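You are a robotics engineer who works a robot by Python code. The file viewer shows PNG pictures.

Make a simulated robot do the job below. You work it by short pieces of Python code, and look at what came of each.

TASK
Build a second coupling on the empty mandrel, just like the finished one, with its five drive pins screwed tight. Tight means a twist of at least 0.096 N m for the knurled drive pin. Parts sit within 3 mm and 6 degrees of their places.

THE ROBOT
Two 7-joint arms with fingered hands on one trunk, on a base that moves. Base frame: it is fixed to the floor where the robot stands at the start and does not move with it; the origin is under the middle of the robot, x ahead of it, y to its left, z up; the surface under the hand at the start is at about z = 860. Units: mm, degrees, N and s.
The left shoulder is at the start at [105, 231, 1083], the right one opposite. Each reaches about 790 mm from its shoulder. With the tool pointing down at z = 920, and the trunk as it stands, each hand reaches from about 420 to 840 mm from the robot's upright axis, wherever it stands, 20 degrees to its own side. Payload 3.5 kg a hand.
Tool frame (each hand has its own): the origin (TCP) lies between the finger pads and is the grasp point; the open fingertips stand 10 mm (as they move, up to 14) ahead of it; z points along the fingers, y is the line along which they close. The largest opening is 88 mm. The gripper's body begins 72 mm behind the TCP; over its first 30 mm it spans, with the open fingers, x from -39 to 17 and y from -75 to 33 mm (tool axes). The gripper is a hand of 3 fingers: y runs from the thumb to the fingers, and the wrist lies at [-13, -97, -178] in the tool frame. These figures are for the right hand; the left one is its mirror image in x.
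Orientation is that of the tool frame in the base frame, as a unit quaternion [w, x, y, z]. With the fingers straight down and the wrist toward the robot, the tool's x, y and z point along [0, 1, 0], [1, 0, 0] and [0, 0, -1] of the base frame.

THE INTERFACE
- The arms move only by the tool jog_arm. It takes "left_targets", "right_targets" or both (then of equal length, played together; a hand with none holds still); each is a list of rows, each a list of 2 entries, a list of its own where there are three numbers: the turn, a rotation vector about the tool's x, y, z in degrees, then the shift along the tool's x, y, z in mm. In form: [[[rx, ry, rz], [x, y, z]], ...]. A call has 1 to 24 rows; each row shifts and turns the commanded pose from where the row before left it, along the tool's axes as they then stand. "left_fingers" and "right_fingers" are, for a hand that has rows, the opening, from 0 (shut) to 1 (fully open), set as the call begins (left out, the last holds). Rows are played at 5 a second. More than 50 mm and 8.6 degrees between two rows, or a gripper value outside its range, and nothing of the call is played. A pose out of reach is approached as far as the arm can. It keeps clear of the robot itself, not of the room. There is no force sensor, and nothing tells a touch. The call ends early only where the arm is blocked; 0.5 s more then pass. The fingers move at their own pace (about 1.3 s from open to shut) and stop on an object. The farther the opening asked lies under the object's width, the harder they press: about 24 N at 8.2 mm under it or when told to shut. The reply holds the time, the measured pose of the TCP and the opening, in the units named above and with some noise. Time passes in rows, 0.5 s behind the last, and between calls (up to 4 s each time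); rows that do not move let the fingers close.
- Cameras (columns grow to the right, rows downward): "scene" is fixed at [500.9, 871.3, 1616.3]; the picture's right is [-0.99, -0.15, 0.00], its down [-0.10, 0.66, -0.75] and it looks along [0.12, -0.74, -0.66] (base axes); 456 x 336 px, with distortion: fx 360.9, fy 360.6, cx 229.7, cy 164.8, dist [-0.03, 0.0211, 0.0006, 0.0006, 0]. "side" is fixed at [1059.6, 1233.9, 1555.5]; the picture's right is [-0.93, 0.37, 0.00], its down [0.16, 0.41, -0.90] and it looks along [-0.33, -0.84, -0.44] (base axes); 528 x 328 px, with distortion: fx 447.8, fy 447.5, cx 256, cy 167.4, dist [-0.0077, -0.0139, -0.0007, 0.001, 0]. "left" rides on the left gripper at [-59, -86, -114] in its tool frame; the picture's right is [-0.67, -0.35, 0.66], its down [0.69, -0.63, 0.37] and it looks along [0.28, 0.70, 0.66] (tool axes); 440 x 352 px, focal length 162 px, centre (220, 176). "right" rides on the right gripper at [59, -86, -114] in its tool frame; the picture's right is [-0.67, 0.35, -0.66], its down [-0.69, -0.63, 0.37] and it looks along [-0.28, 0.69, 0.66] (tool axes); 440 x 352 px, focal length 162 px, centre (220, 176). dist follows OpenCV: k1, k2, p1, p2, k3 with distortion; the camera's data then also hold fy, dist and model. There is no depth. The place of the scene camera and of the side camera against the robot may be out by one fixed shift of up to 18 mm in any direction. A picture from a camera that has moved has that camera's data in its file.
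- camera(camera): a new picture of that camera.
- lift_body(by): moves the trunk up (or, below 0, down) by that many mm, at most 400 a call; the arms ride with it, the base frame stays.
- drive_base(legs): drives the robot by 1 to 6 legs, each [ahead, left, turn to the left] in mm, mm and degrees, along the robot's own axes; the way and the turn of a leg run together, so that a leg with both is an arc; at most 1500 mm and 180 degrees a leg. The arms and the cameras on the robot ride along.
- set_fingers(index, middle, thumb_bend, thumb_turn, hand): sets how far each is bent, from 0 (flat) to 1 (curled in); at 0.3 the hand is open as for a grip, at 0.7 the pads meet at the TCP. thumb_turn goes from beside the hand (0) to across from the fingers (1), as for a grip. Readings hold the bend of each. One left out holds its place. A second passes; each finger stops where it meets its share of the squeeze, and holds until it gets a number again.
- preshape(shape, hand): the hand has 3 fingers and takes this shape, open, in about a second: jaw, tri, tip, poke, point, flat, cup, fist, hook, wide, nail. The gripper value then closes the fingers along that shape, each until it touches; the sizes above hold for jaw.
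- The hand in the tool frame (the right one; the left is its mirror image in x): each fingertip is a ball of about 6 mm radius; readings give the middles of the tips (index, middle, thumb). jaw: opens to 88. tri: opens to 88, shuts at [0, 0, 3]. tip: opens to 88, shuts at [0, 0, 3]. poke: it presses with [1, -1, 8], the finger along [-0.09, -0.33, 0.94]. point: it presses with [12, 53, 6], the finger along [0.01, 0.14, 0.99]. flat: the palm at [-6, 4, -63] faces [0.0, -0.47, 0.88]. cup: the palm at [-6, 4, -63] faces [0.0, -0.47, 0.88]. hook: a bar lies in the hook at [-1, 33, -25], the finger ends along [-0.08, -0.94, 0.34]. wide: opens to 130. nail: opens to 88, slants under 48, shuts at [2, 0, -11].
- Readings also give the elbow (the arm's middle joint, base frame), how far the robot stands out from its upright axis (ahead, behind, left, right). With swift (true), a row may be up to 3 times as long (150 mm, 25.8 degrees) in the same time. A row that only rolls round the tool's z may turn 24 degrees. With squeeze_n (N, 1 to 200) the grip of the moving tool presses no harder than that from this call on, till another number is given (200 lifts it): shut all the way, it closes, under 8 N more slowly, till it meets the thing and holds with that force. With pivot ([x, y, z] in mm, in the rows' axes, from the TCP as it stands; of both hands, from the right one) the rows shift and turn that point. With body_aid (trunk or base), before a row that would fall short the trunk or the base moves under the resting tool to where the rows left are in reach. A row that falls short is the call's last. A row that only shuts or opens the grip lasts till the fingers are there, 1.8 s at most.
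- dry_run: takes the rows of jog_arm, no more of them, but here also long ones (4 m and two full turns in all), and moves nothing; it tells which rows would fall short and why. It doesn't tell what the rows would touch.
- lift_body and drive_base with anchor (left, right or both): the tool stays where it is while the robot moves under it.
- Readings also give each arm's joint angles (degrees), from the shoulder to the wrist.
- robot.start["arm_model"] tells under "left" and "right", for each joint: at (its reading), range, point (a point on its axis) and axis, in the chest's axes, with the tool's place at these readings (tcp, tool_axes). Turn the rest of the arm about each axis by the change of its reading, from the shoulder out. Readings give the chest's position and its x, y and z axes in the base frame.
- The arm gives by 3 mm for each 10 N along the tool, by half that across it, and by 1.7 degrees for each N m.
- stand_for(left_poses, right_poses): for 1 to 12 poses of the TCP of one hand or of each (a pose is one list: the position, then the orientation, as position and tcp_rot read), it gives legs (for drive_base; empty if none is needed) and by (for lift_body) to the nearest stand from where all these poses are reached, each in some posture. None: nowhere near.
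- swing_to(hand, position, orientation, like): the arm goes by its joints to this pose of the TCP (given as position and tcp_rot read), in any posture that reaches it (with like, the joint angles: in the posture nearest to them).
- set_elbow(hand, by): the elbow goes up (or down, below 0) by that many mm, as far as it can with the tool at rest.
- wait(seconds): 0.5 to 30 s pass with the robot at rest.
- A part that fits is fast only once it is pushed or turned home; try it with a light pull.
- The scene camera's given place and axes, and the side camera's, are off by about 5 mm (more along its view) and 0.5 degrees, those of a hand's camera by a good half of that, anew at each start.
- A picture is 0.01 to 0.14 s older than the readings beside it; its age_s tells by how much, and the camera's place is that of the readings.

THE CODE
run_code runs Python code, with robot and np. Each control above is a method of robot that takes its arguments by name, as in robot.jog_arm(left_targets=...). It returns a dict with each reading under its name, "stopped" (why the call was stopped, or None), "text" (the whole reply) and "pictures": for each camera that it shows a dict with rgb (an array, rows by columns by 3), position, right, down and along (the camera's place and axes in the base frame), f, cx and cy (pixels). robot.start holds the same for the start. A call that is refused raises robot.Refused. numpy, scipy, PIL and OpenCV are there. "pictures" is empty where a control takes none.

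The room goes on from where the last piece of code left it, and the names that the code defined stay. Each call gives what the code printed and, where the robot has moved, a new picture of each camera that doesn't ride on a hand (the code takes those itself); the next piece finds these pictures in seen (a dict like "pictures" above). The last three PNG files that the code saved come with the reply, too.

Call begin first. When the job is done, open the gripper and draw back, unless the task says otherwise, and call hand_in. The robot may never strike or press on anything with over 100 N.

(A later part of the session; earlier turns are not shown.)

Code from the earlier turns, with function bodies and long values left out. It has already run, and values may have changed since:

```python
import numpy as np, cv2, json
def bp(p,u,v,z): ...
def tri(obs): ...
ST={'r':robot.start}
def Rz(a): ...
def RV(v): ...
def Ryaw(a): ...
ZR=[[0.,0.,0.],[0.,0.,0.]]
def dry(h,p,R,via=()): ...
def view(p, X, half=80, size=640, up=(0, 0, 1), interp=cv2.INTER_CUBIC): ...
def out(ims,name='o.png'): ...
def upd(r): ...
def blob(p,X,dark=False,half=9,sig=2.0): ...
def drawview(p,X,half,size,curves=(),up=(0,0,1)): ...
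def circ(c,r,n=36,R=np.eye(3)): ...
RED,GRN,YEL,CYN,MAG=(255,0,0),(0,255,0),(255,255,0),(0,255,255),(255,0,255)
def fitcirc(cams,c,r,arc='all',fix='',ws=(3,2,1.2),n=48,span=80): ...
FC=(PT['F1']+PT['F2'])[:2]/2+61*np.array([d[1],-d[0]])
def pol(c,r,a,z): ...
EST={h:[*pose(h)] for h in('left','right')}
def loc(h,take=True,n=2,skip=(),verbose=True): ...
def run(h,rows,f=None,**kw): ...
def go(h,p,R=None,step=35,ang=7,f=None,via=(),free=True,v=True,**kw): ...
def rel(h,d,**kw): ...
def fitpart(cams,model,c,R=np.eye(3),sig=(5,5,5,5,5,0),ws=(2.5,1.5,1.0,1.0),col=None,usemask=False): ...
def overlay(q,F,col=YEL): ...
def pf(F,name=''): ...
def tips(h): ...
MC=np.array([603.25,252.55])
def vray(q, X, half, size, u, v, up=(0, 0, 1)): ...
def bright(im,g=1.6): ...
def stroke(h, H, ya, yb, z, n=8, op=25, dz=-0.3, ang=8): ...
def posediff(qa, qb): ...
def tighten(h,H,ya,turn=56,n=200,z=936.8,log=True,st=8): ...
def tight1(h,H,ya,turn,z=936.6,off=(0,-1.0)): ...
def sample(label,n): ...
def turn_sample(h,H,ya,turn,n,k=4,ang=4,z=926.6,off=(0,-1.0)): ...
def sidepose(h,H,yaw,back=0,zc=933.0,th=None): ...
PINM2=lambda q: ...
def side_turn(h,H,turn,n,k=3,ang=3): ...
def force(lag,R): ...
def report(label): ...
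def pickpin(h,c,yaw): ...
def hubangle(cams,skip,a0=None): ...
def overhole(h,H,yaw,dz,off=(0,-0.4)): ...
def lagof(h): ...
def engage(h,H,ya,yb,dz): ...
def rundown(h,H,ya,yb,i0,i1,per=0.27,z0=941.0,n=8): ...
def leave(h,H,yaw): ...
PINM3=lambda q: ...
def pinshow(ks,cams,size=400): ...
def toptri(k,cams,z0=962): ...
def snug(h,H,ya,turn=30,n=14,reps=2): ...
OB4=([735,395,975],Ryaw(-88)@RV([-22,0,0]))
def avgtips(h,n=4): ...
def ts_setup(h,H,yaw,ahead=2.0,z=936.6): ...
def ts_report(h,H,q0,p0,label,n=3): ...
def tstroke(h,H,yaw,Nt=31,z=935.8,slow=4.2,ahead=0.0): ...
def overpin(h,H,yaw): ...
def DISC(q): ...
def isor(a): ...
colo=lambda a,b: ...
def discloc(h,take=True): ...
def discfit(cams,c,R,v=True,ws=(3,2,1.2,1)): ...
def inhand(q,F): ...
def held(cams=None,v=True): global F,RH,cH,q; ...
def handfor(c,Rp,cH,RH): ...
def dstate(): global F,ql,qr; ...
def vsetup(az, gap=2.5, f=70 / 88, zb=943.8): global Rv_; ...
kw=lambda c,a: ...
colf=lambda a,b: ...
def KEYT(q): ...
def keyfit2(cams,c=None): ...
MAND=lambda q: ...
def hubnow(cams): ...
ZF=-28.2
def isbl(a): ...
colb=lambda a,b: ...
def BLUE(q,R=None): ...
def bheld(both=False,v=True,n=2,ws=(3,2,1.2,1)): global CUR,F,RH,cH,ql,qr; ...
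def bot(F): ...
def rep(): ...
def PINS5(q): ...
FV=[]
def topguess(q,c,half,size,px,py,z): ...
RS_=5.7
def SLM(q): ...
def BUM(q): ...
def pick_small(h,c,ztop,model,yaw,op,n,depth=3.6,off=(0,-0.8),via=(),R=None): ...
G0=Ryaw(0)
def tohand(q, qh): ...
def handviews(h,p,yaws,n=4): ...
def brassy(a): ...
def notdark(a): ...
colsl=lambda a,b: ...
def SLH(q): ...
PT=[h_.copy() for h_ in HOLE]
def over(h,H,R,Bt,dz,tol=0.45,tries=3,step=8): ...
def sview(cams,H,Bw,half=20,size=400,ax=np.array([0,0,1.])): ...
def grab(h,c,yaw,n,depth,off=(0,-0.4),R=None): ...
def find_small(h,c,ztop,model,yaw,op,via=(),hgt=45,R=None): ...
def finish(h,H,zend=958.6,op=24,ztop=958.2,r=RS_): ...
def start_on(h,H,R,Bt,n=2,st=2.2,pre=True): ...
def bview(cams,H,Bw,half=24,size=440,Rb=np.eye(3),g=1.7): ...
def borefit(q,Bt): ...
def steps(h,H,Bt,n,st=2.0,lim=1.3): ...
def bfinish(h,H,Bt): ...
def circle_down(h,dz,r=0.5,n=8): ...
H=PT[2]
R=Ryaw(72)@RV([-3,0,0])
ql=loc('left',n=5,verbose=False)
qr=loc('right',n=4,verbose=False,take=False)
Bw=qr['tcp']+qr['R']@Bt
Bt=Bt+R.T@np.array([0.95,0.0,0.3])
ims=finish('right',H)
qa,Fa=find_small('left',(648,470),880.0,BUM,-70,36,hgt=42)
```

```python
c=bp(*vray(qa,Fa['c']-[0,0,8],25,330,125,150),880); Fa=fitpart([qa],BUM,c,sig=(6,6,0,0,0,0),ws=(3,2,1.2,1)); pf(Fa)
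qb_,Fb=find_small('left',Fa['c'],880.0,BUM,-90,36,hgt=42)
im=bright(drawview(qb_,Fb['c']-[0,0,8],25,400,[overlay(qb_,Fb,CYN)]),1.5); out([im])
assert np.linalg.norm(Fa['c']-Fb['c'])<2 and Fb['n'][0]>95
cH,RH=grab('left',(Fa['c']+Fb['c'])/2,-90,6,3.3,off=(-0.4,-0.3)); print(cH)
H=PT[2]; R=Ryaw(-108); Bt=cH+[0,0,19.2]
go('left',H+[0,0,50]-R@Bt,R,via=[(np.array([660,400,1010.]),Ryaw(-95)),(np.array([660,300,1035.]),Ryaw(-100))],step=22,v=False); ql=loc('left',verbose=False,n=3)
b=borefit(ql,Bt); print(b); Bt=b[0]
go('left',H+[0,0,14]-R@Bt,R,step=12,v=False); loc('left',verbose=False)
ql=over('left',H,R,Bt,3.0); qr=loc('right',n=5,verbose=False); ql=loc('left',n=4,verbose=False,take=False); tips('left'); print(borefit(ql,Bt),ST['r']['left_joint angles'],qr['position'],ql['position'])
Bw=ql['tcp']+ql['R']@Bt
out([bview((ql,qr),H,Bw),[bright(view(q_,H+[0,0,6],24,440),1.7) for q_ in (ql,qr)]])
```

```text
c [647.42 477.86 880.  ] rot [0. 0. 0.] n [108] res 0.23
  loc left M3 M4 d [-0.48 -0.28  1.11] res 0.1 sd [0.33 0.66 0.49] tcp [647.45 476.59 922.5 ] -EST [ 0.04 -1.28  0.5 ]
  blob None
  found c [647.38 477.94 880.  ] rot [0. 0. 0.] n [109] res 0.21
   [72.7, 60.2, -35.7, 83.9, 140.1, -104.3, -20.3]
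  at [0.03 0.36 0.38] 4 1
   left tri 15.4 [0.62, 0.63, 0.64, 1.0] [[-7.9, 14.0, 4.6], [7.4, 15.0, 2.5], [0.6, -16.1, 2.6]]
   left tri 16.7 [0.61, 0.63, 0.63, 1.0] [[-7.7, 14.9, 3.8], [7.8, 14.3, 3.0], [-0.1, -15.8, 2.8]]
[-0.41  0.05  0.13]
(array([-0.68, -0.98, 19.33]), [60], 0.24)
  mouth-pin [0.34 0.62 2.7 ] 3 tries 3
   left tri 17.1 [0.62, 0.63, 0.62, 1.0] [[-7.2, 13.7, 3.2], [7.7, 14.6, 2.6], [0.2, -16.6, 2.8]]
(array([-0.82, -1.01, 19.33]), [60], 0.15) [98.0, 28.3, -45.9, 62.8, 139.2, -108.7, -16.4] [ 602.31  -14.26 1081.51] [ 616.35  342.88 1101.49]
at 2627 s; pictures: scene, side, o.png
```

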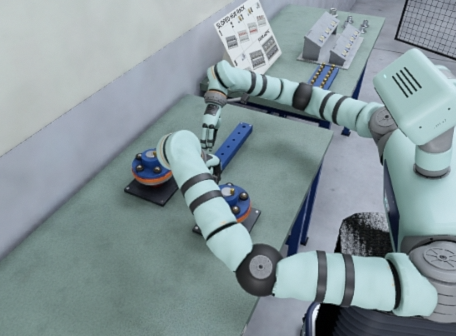

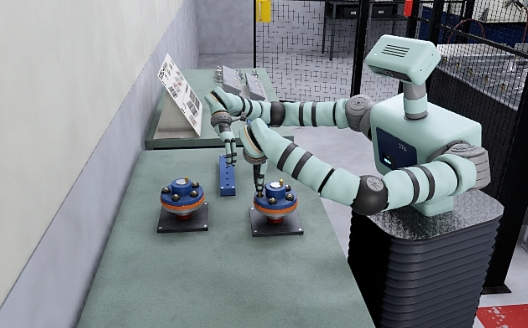

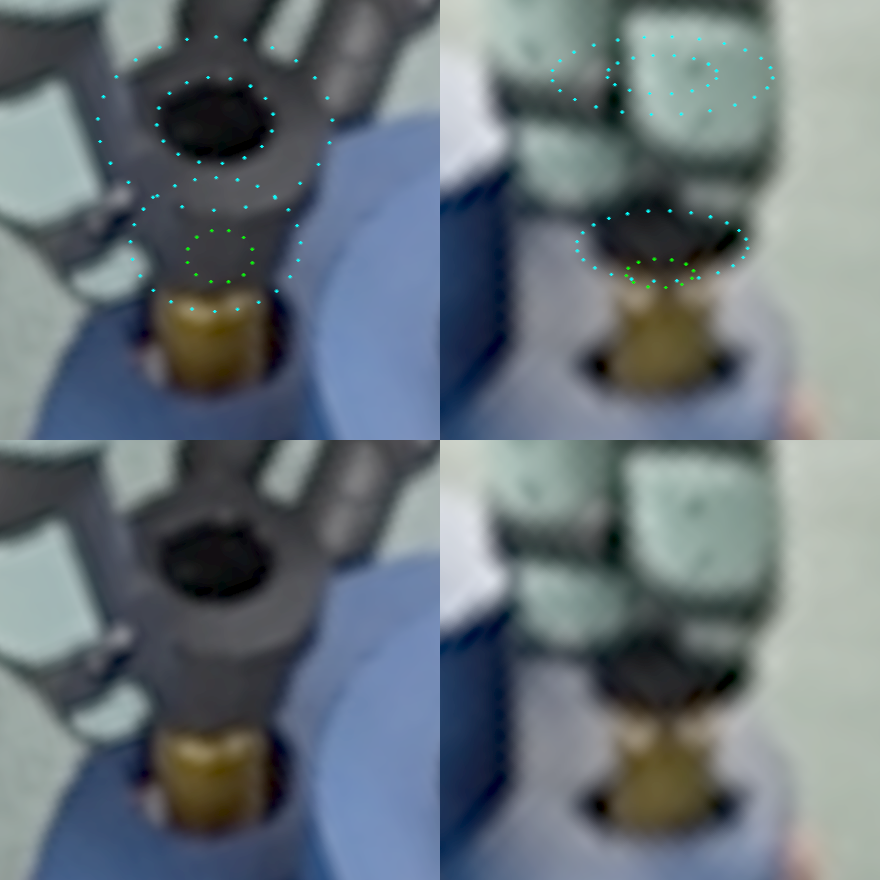

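```python
h='left'; H2=H+[-0.15,0,0]
ql=over(h,H2,R,Bt,-2.0,tol=0.4); ims=[]
for i in range(2):
    circle_down(h,2.6,r=0.4); ql=loc(h,take=False,verbose=False); m=ql['tcp']+ql['R']@Bt; print('lag',ql['tcp']-EST[h][0],m-H,borefit(ql,Bt)[0],ST['r'][h+'_fingertips'])
qr=loc('right',n=3,verbose=False); ims+=bview((ql,qr),H-[0,0,8],m,size=400); out(ims)
```

```text
mouth-pin [ 0.03 -0.33 -1.82] 3 tries 1
lag [ 0.25 -0.33  1.8 ] [ 0.12 -0.6  -2.64] [ 0.32 -0.09 19.33] [[-7.2, 13.7, 3.2], [6.8, 15.6, 3.4], [1.8, -15.5, 1.7]]
lag [-0.11 -0.69  3.45] [-0.21 -0.96 -3.59] [ 0.45  0.5  19.33] [[-7.2, 13.7, 3.2], [7.8, 14.0, 3.7], [1.1, -15.2, 2.5]]
at 2631 s; pictures: scene, side, o.png
```

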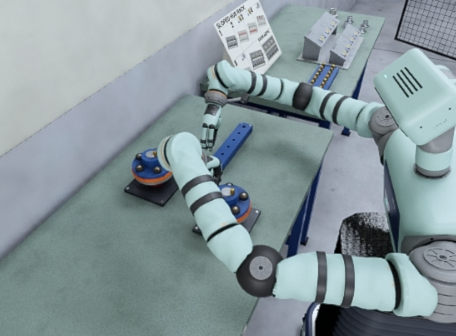

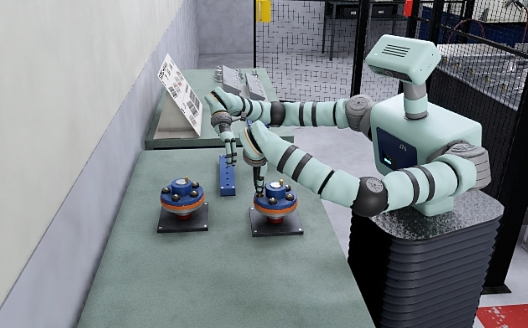

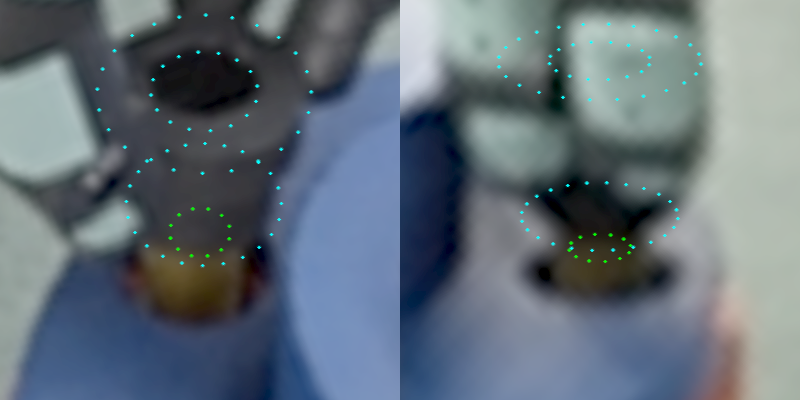

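```python
rel(h,[0,0,7],step=3,v=False,free=False); rel(h,[0,0,45],step=10,v=False); ql=loc(h,n=3,verbose=False); print(borefit(ql,Bt)); tips(h)
V,own=handviews('left',np.array([660,225,1030.]),(-108,-60,-15),n=5)
Bg=G0@Bt; cur=[(circ(Bg,9.0,24),CYN),(circ(Bg+[0,0,20],11.8,24),CYN)]
qr=loc('right',n=5,verbose=False)
out([[bright(drawview(q_,Bg+[0,0,10],22,330,cur),1.5) for q_ in V+[own]],[bright(drawview(q_,Bg+[0,0,10],22,330,[]),1.5) for q_ in V]+[bright(drawview(qr,H-[0,0,5],22,330,[(circ(np.r_[H[:2],958.2],RS_,16),CYN)]),1.3)]])
```

```text
(array([-0.7 , -1.08, 19.33]), [60], 0.18)
   left tri 16.5 [0.62, 0.63, 0.62, 1.0] [[-7.2, 13.7, 3.2], [7.8, 14.0, 3.7], [1.0, -15.7, 2.8]]
at 2638 s; pictures: scene, side, o.png
```

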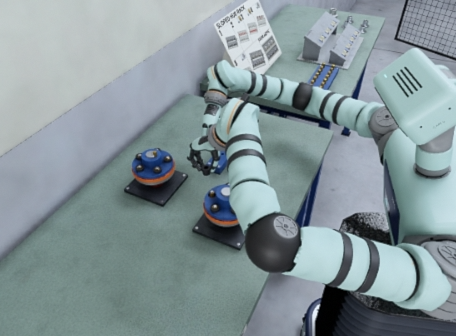

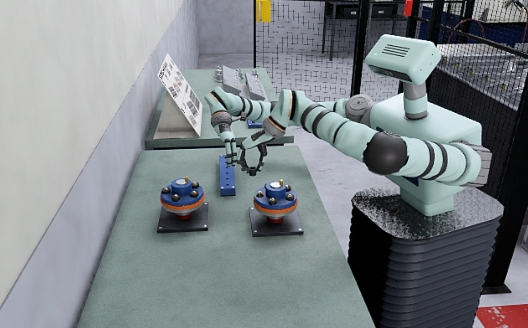

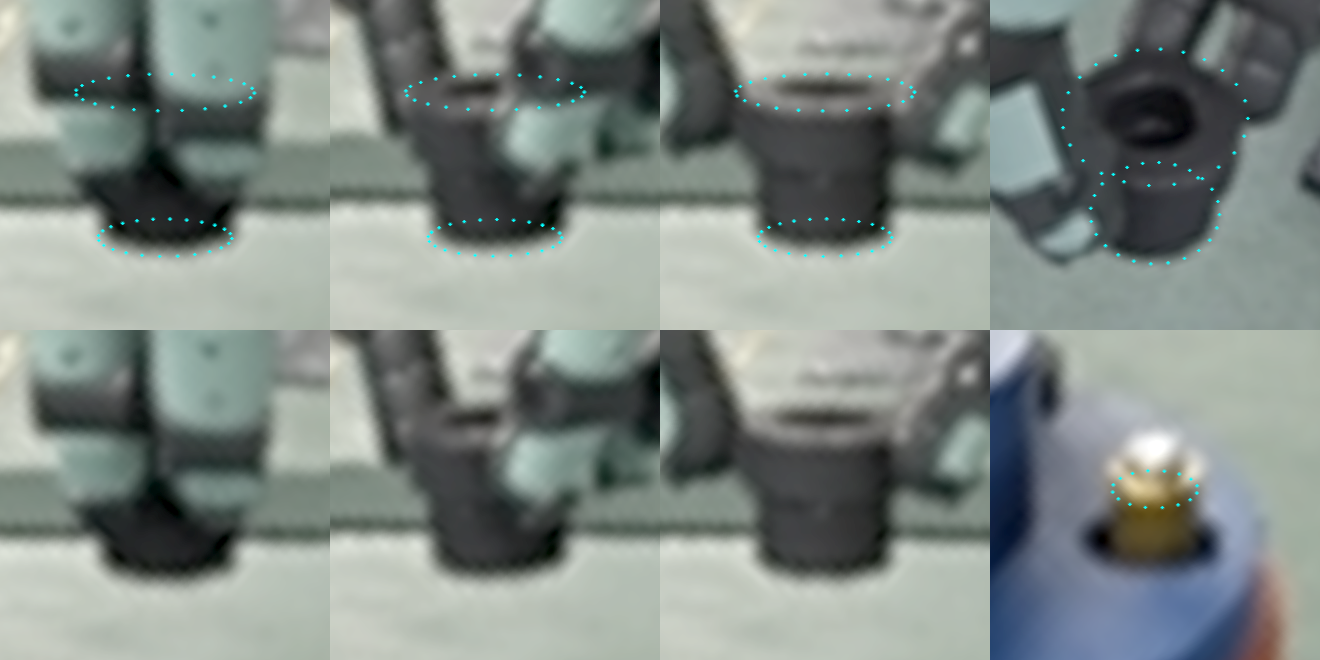

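```python
Bt=np.array([-0.05,-1.0,18.7]); R=Ryaw(-108)
go(h,H+[0,0,45]-R@Bt,R,v=False); loc(h,verbose=False)
go(h,H+[0,0,22]-R@Bt,R,step=10,v=False); ql=loc(h,n=6); 
b=blob(ql,H,half=6,sig=1.5); print('pin top',(bp(ql,*b[0],962.3)-H).round(2))
hc=fitcirc([ql],np.r_[H[:2],949],9.8,'near',fix='zr',span=110); print('hole',hc[0][:2]-H[:2],hc[1:])
# the same for the finished neighbours
for k in (1,3,4,0):
    b=blob(ql,PT[k],half=6,sig=1.5); print(k,None if b is None else (bp(ql,*b[0],962.3)-PT[k]).round(2))
out([bright(drawview(ql,H-[0,0,5],22,500,[(circ(H-[0,0,0.4],3.75,16),GRN),(circ(np.r_[H[:2],959],RS_,20),CYN),(circ(np.r_[H[:2],949],9.8,30),RED)]),1.3),bright(drawview(ql,H-[0,0,5],22,500,[]),1.3)])
```

```text
loc left M1 M4 F1 d [-0.64  1.03  0.19] res 0.13 sd [0.23 0.2  0.32] tcp [ 644.81  238.31 1004.36] -EST [0.07 0.22 1.36]
pin top [0.42 1.02 0.  ]
hole [0.77 1.02] (0.17, 29)
1 [ 1.06 -0.58  0.  ]
3 [-1.41  0.86  0.  ]
4 [-1.1  -1.52  0.  ]
0 [ 0.24 -2.03  0.  ]
at 2642 s; pictures: scene, side, o.png
```

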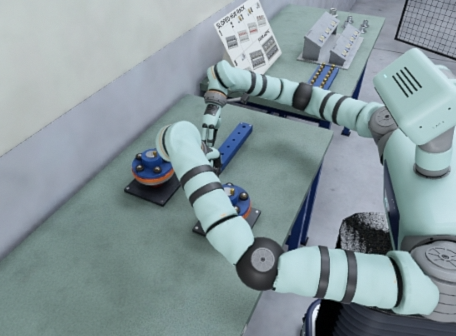

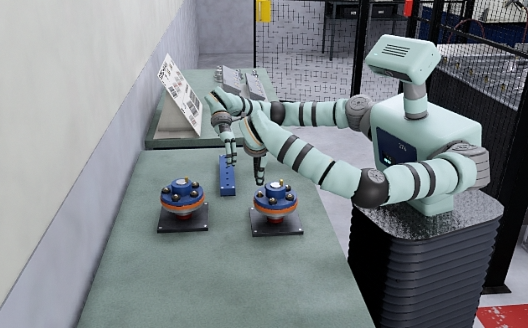

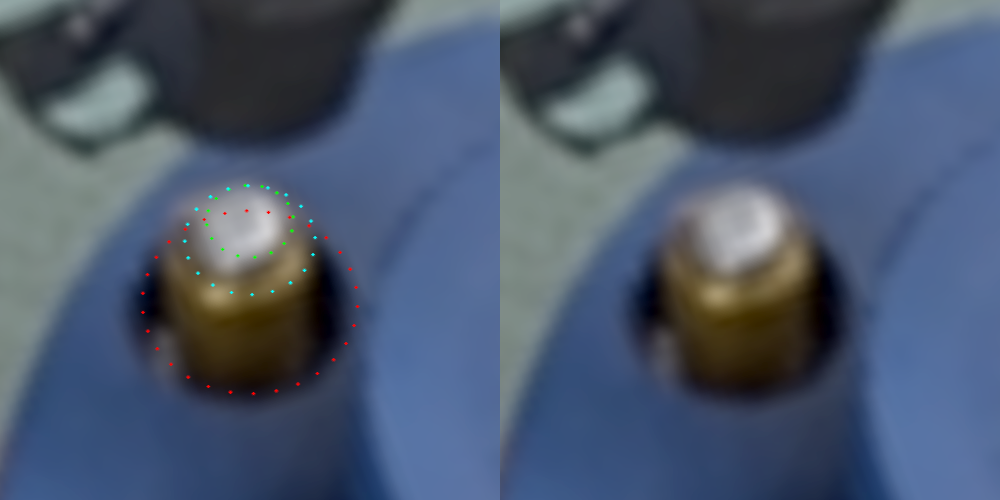

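```python
H=H+[0.6,1.02,0]; PT[2]=H
go(h,H+[0,0,6]-R@Bt,R,step=8,v=False); loc(h,verbose=False)
ql=over(h,H,R,Bt,-1.0,tol=0.4)
ok,ql=steps(h,H,Bt,4,st=2.0); print(ok)
qr=loc('right',n=3,verbose=False); out(bview((ql,qr),H-[0,0,8],ql['tcp']+ql['R']@Bt,size=400))
```

```text
mouth-pin [ 0.27 -0.19 -1.44] 3 tries 3
  lag [ 0.57  0.51 -0.79] mouth [0.81 0.33] z 958.1 [-1.3 -1.7 18.7] [-0.7, -15.9, 3.5]
  lag [ 0.2  -0.19  0.3 ] mouth [ 0.44 -0.34] z 957.2 [-1.3 -1.8 18.7] [0.5, -15.6, 2.8]
  lag [ 0.33 -0.15 -0.32] mouth [ 0.55 -0.3 ] z 954.6 [-1.1 -1.9 18.7] [0.5, -15.6, 2.8]
  lag [-0.02 -0.19 -0.14] mouth [ 0.21 -0.34] z 952.8 [-1.2 -2.  18.7] [0.8, -17.1, 3.8]
True
at 2646 s; pictures: scene, side, o.png
```

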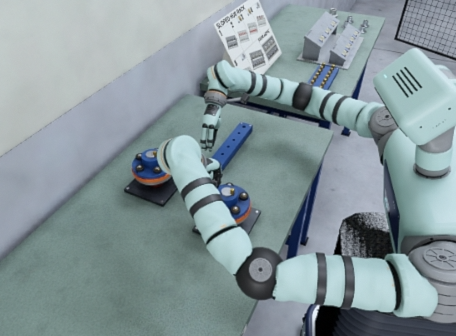

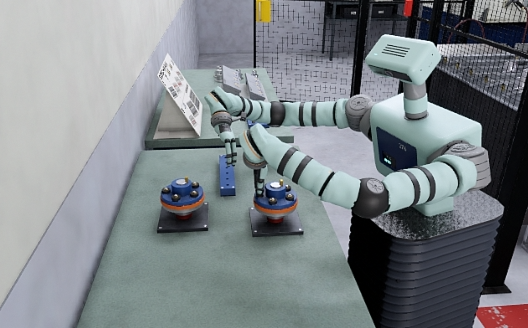

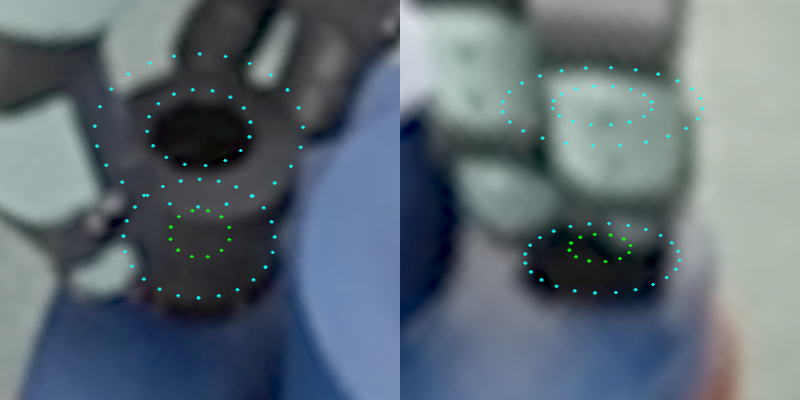

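```python
ok,ql=steps(h,H,Bt,5,st=2.0,lim=1.8)
run(h,[ZR]*3,36/88); rel(h,[0,0,28],step=6,v=False); rel(h,[0,0,45],step=12,v=False)
NV=[]
go('left',*OB4,via=[([700,330,1030],Ryaw(-90))],f=0.1,v=False); NV.append(loc('left',n=6))
go('right',[600,190,1015],Ryaw(50),v=False,f=1.0); NV.append(loc('right',n=6))
go('right',[690,190,1010],Ryaw(85),v=False); NV.append(loc('right',n=6))
go('right',[640,60,1020],Ryaw(40),v=False)
go('left',[640,310,1020],Ryaw(-80),v=False,f=1.0); NV.append(loc('left',n=6))
out([[bright(drawview(q_,np.r_[MC,950],78,560,[]),1.35) for q_ in NV[:2]],[bright(drawview(q_,np.r_[MC,950],78,560,[]),1.35) for q_ in NV[2:]]])
```

```text
lag [-0.48  0.28 -0.18] mouth [-0.25  0.09] z 950.7 [-1.2 -2.5 18.7] [0.8, -17.1, 3.8]
  lag [-0.19  0.1   0.18] mouth [ 0.07 -0.09] z 949.1 [-0.6  0.7 18.7] [0.3, -14.7, 1.7]
  lag [0.43 0.06 0.83] mouth [ 0.66 -0.13] z 947.7 [-1.4 -1.4 18.7] [0.7, -13.6, 1.6]
  lag [ 0.16  0.69 -0.67] mouth [0.38 0.51] z 944.3 [ 0.7 -2.1 18.7] [0.7, -13.6, 1.6]
  lag [0.02 0.69 0.75] mouth [0.26 0.5 ] z 943.7 [ 0.7 -2.3 18.7] [0.7, -13.6, 1.6]
  loc left M1 M4 K1 K2 d [-1.68  0.31 -0.44] res 0.13 sd [0.3  0.33 0.37] tcp [735.89 396.58 974.22] -EST [ 0.47  1.09 -0.57]
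  loc right M2 M3 M4 F2 K1 K2 d [ 0.64  0.27 -1.11] res 0.11 sd [0.21 0.22 0.23] tcp [ 600.44  190.68 1013.85] -EST [ 0.19  0.26 -1.11]
  loc right M1 M2 M3 F2 d [0.91 1.24 0.24] res 0.2 sd [0.25 0.22 0.26] tcp [ 688.93  189.94 1010.93] -EST [-0.44  0.32  0.27]
  loc left M1 M3 M4 K1 K2 d [ 0.47  0.01 -0.59] res 0.11 sd [0.24 0.22 0.38] tcp [ 640.   309.3 1020. ] -EST [-0.46 -0.14 -0.17]
at 2663 s; pictures: scene, side, o.png
```

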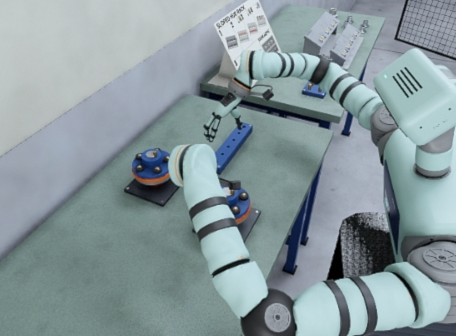

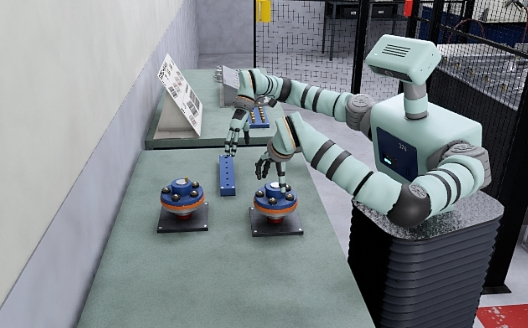

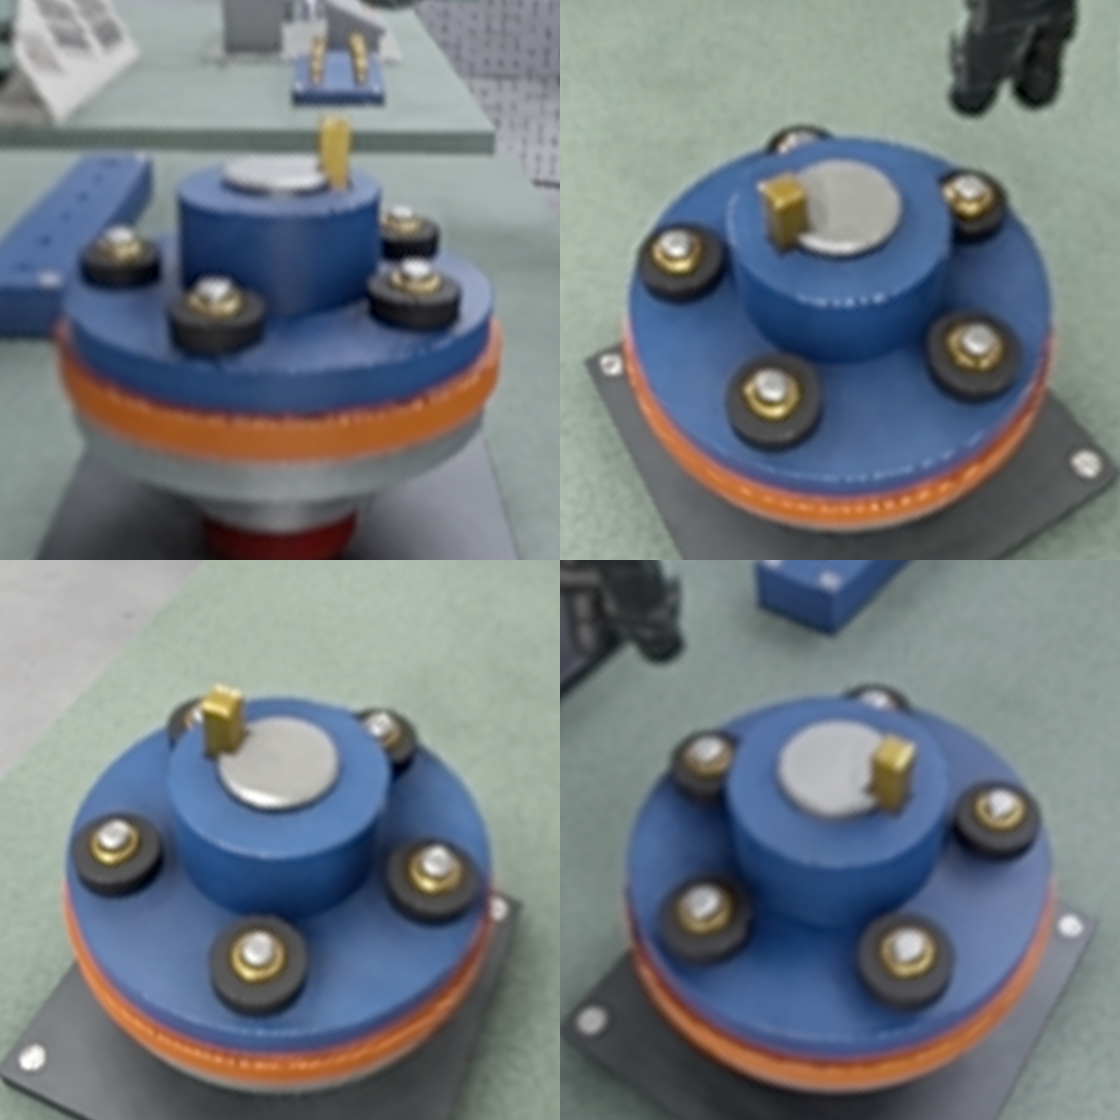

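```python
go('left',*OB4,f=0.1,v=False)
def BLUE2(q): return [dict(t='c',z=0,r=28.0,arc='far',span=70,ds=2),dict(t='c',z=ZF,r=58.9,arc='near',span=80,ds=3),dict(t='c',z=0,r=28.0,arc='near',span=70,ds=3),dict(t='s',z0=-22,z1=-3,r=28.0,ds=2)]
def pinang(cams,C,a0):
    A=[]
    for q_ in cams:
        dv=q_['position'][:2]-C; av=np.degrees(np.arctan2(dv[1],dv[0]))
        for k in range(5):
            a=a0+36+72*k
            if abs((a-av+180)%360-180)>95: continue
            b=blob(q_,pol(C,44,a,962.3),half=6,sig=1.5)
            if b is None: continue
            d=bp(q_,*b[0],962.3)[:2]-C; A.append((k,round(float(np.linalg.norm(d)),1),round(float((np.degrees(np.arctan2(d[1],d[0]))-36-72*k)%360),1)))
    return A
Xk,e=tri([vray(FV[0],np.r_[FC,960],72,560,262,215),vray(FV[1],np.r_[FC,960],72,560,810-560,228)]); d=Xk[:2]-FC; print('model key top',Xk,e,np.degrees(np.arctan2(d[1],d[0])))
Xk2=bp(*vray(FV[1],np.r_[FC,960],72,560,250,228),994); d=Xk2[:2]-FC; aF=np.degrees(np.arctan2(d[1],d[0]))%360; print(aF,np.linalg.norm(d))
AF=pinang(FV,FC,aF); print('model pins',AF); aF=np.median([a[2] for a in AF])
AN=pinang(NV,MC,163.5); print('new pins',AN); aN=np.median([a[2] for a in AN]); print(aF,aN)
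CV=[]
for q_ in FV:
    dR=Rz(aN-aF); p=np.r_[MC,0]+dR@(q_['tcp']-np.r_[FC,0]); R=dR@q_['R']
    d=dry('right',p,R,via=[(np.r_[p[:2],1040],R)])
    if d.startswith('every'): go('right',p,R,via=[(np.r_[p[:2],1040],R)],v=False,f=1.0); loc('right',verbose=False); go('right',p,R,v=False); CV.append(loc('right',n=6))
    else: print(d[:200])
out([[bright(drawview(q_,np.r_[FC,955],72,520,[]),1.35) for q_ in FV[:len(CV)]],[bright(drawview(q_,np.r_[MC,955],72,520,[]),1.35) for q_ in CV]])
```

```text
model key top [826.13 143.54 994.56] [0.31, 0.31] 162.0000925103397
162.23034286631156 14.792291597323537
model pins [(0, 43.6, 162.8), (1, 44.3, 163.4), (4, 44.5, 161.6), (0, 43.5, 162.8), (1, 48.7, 162.2), (4, 44.3, 161.9)]
new pins [(2, 43.9, 163.3), (3, 43.6, 163.4), (4, 43.1, 165.2), (0, 43.9, 163.3), (1, 43.9, 163.9), (4, 44.6, 163.8), (0, 44.2, 162.8), (1, 43.3, 163.3), (2, 43.3, 165.1), (0, 43.8, 164.0), (3, 44.2, 163.9), (4, 43.7, 163.8)]
162.5 163.8
  loc right M3 M4 d [-0.78 -0.02  0.02] res 0.04 sd [0.3  0.25 0.52] tcp [ 532.76  220.43 1009.89] -EST [ 0.21  0.06 -0.33]
  loc right M3 M4 F2 K1 K2 d [ 0.38 -1.06 -1.74] res 0.17 sd [0.23 0.26 0.32] tcp [ 564.34  233.89 1019.81] -EST [ 0.49  0.68 -0.47]
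at 2673 s; pictures: scene, side, o.png
```

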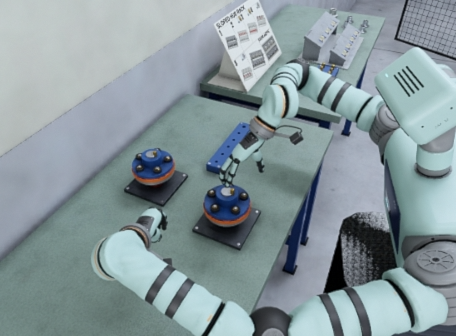

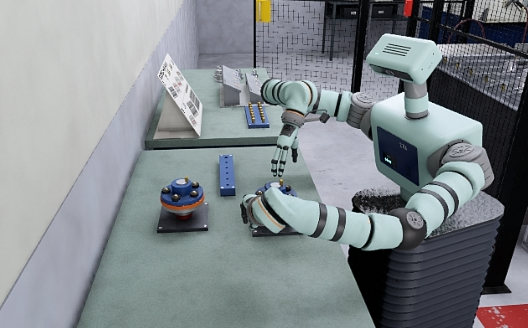

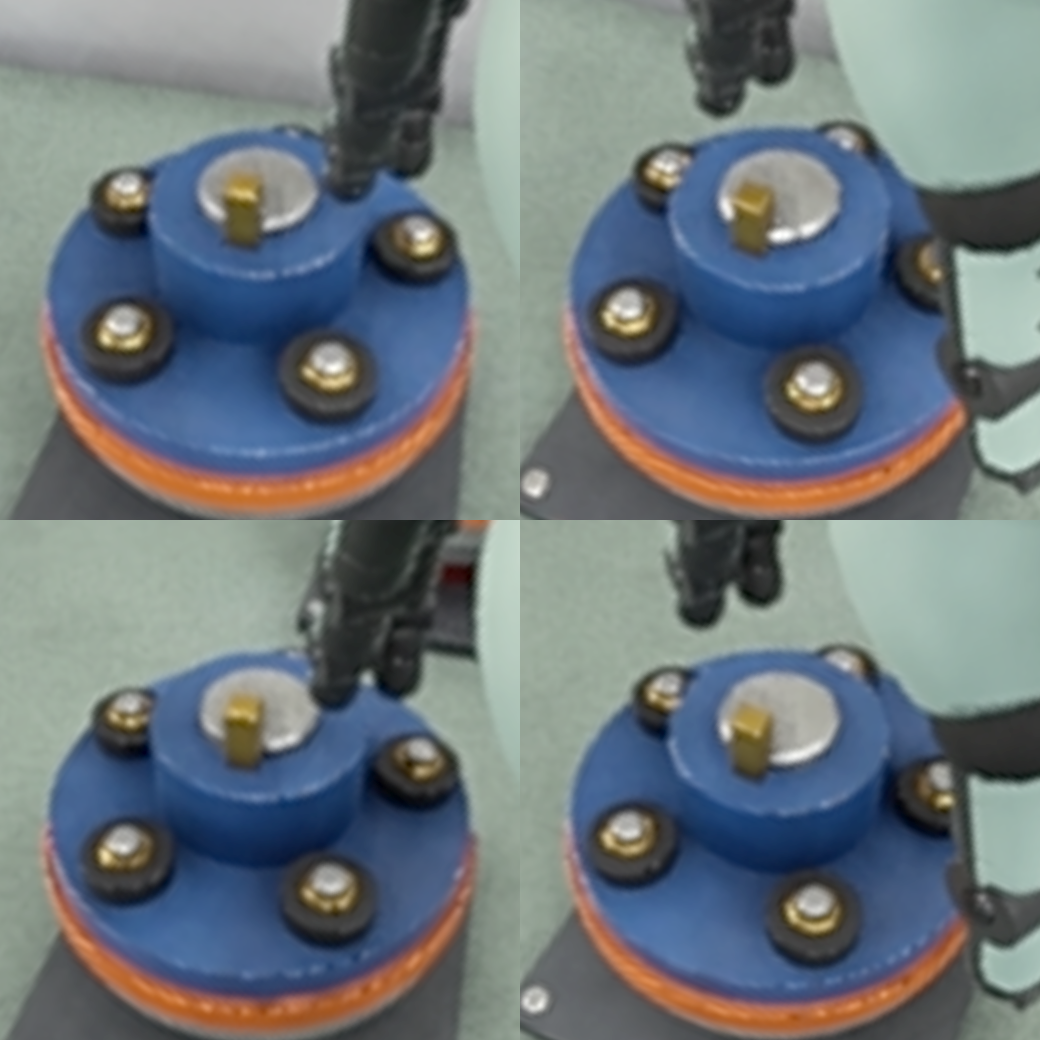

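```python
rel('right',[0,0,50],step=15,v=False)
go('right',[540,-20,1100],Ryaw(10),f=1.0,v=False)
go('left',[580,540,1100],Ryaw(-40),via=[([690,440,1050],Ryaw(-70)@RV([-12,0,0]))],f=1.0,v=False)
r=upd(robot.wait(seconds=3)); print(r['left_position'],r['right_position'],r['left_gripper_width'],r['right_gripper_width'])
qr=loc('right',n=5); ql=loc('left',n=5)
out([[bright(drawview(ql,np.r_[MC,925],95,480,[]),1.3),bright(drawview(ql,np.r_[FC,925],95,480,[]),1.3)],[bright(drawview(qr,np.r_[MC,925],95,480,[]),1.3),bright(drawview(qr,np.r_[FC,925],95,480,[]),1.3)]])
```

```text
[579.4, 539.6, 1099.7] [538.1, -19.4, 1102.1] 81.9 80.2
  loc right M2 M3 K1 K2 K3 d [ 0.17 -0.04  0.24] res 0.16 sd [0.34 0.38 0.32] tcp [ 538.13  -19.59 1101.7 ] -EST [-1.03  0.48  1.38]
  loc left M1 M3 M4 d [ 0.1  0.1 -0.4] res 0.21 sd [0.5  0.52 0.6 ] tcp [ 579.23  539.03 1098.52] -EST [-1.02 -1.01 -1.31]
at 2684 s; pictures: scene, side, o.png
```

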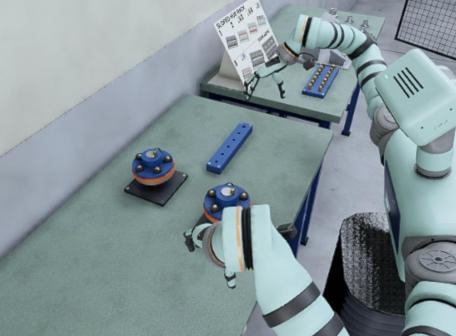

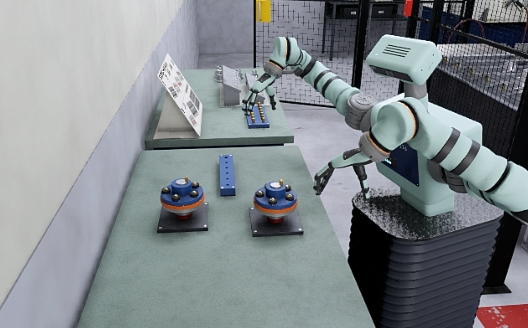

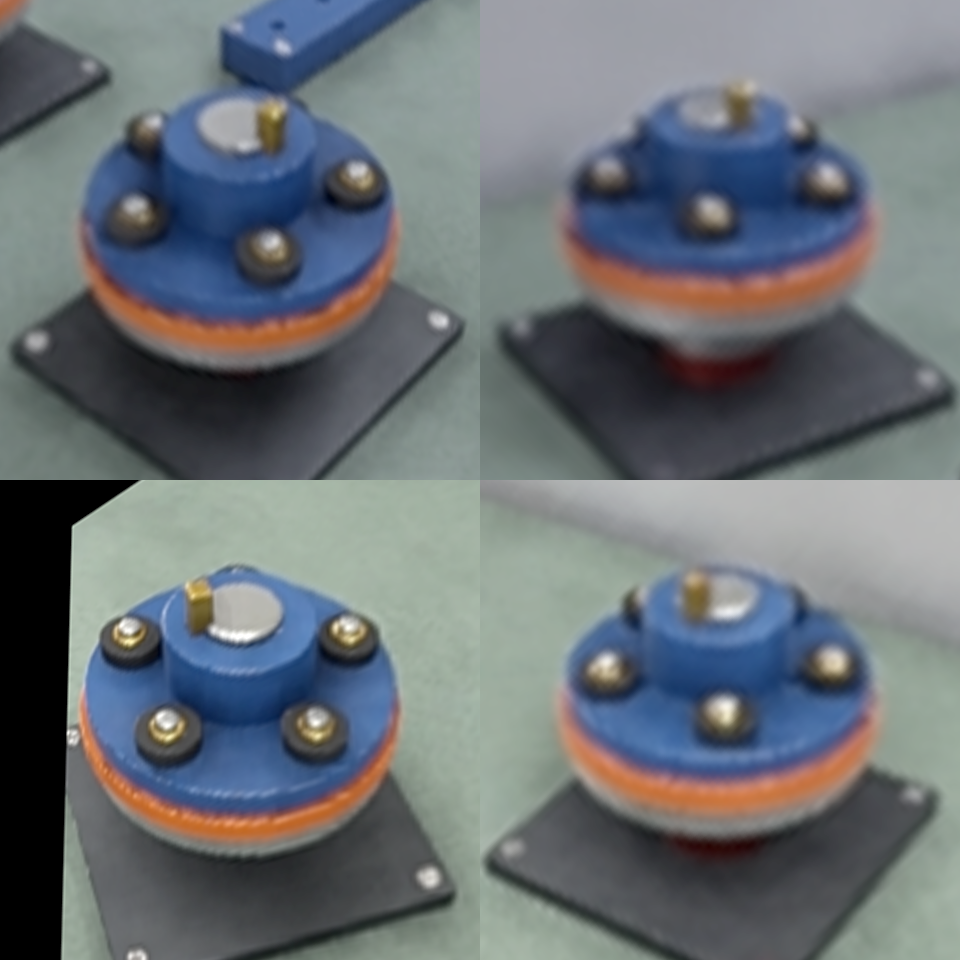

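Request:
hand_in()

```text
Handed in.
```

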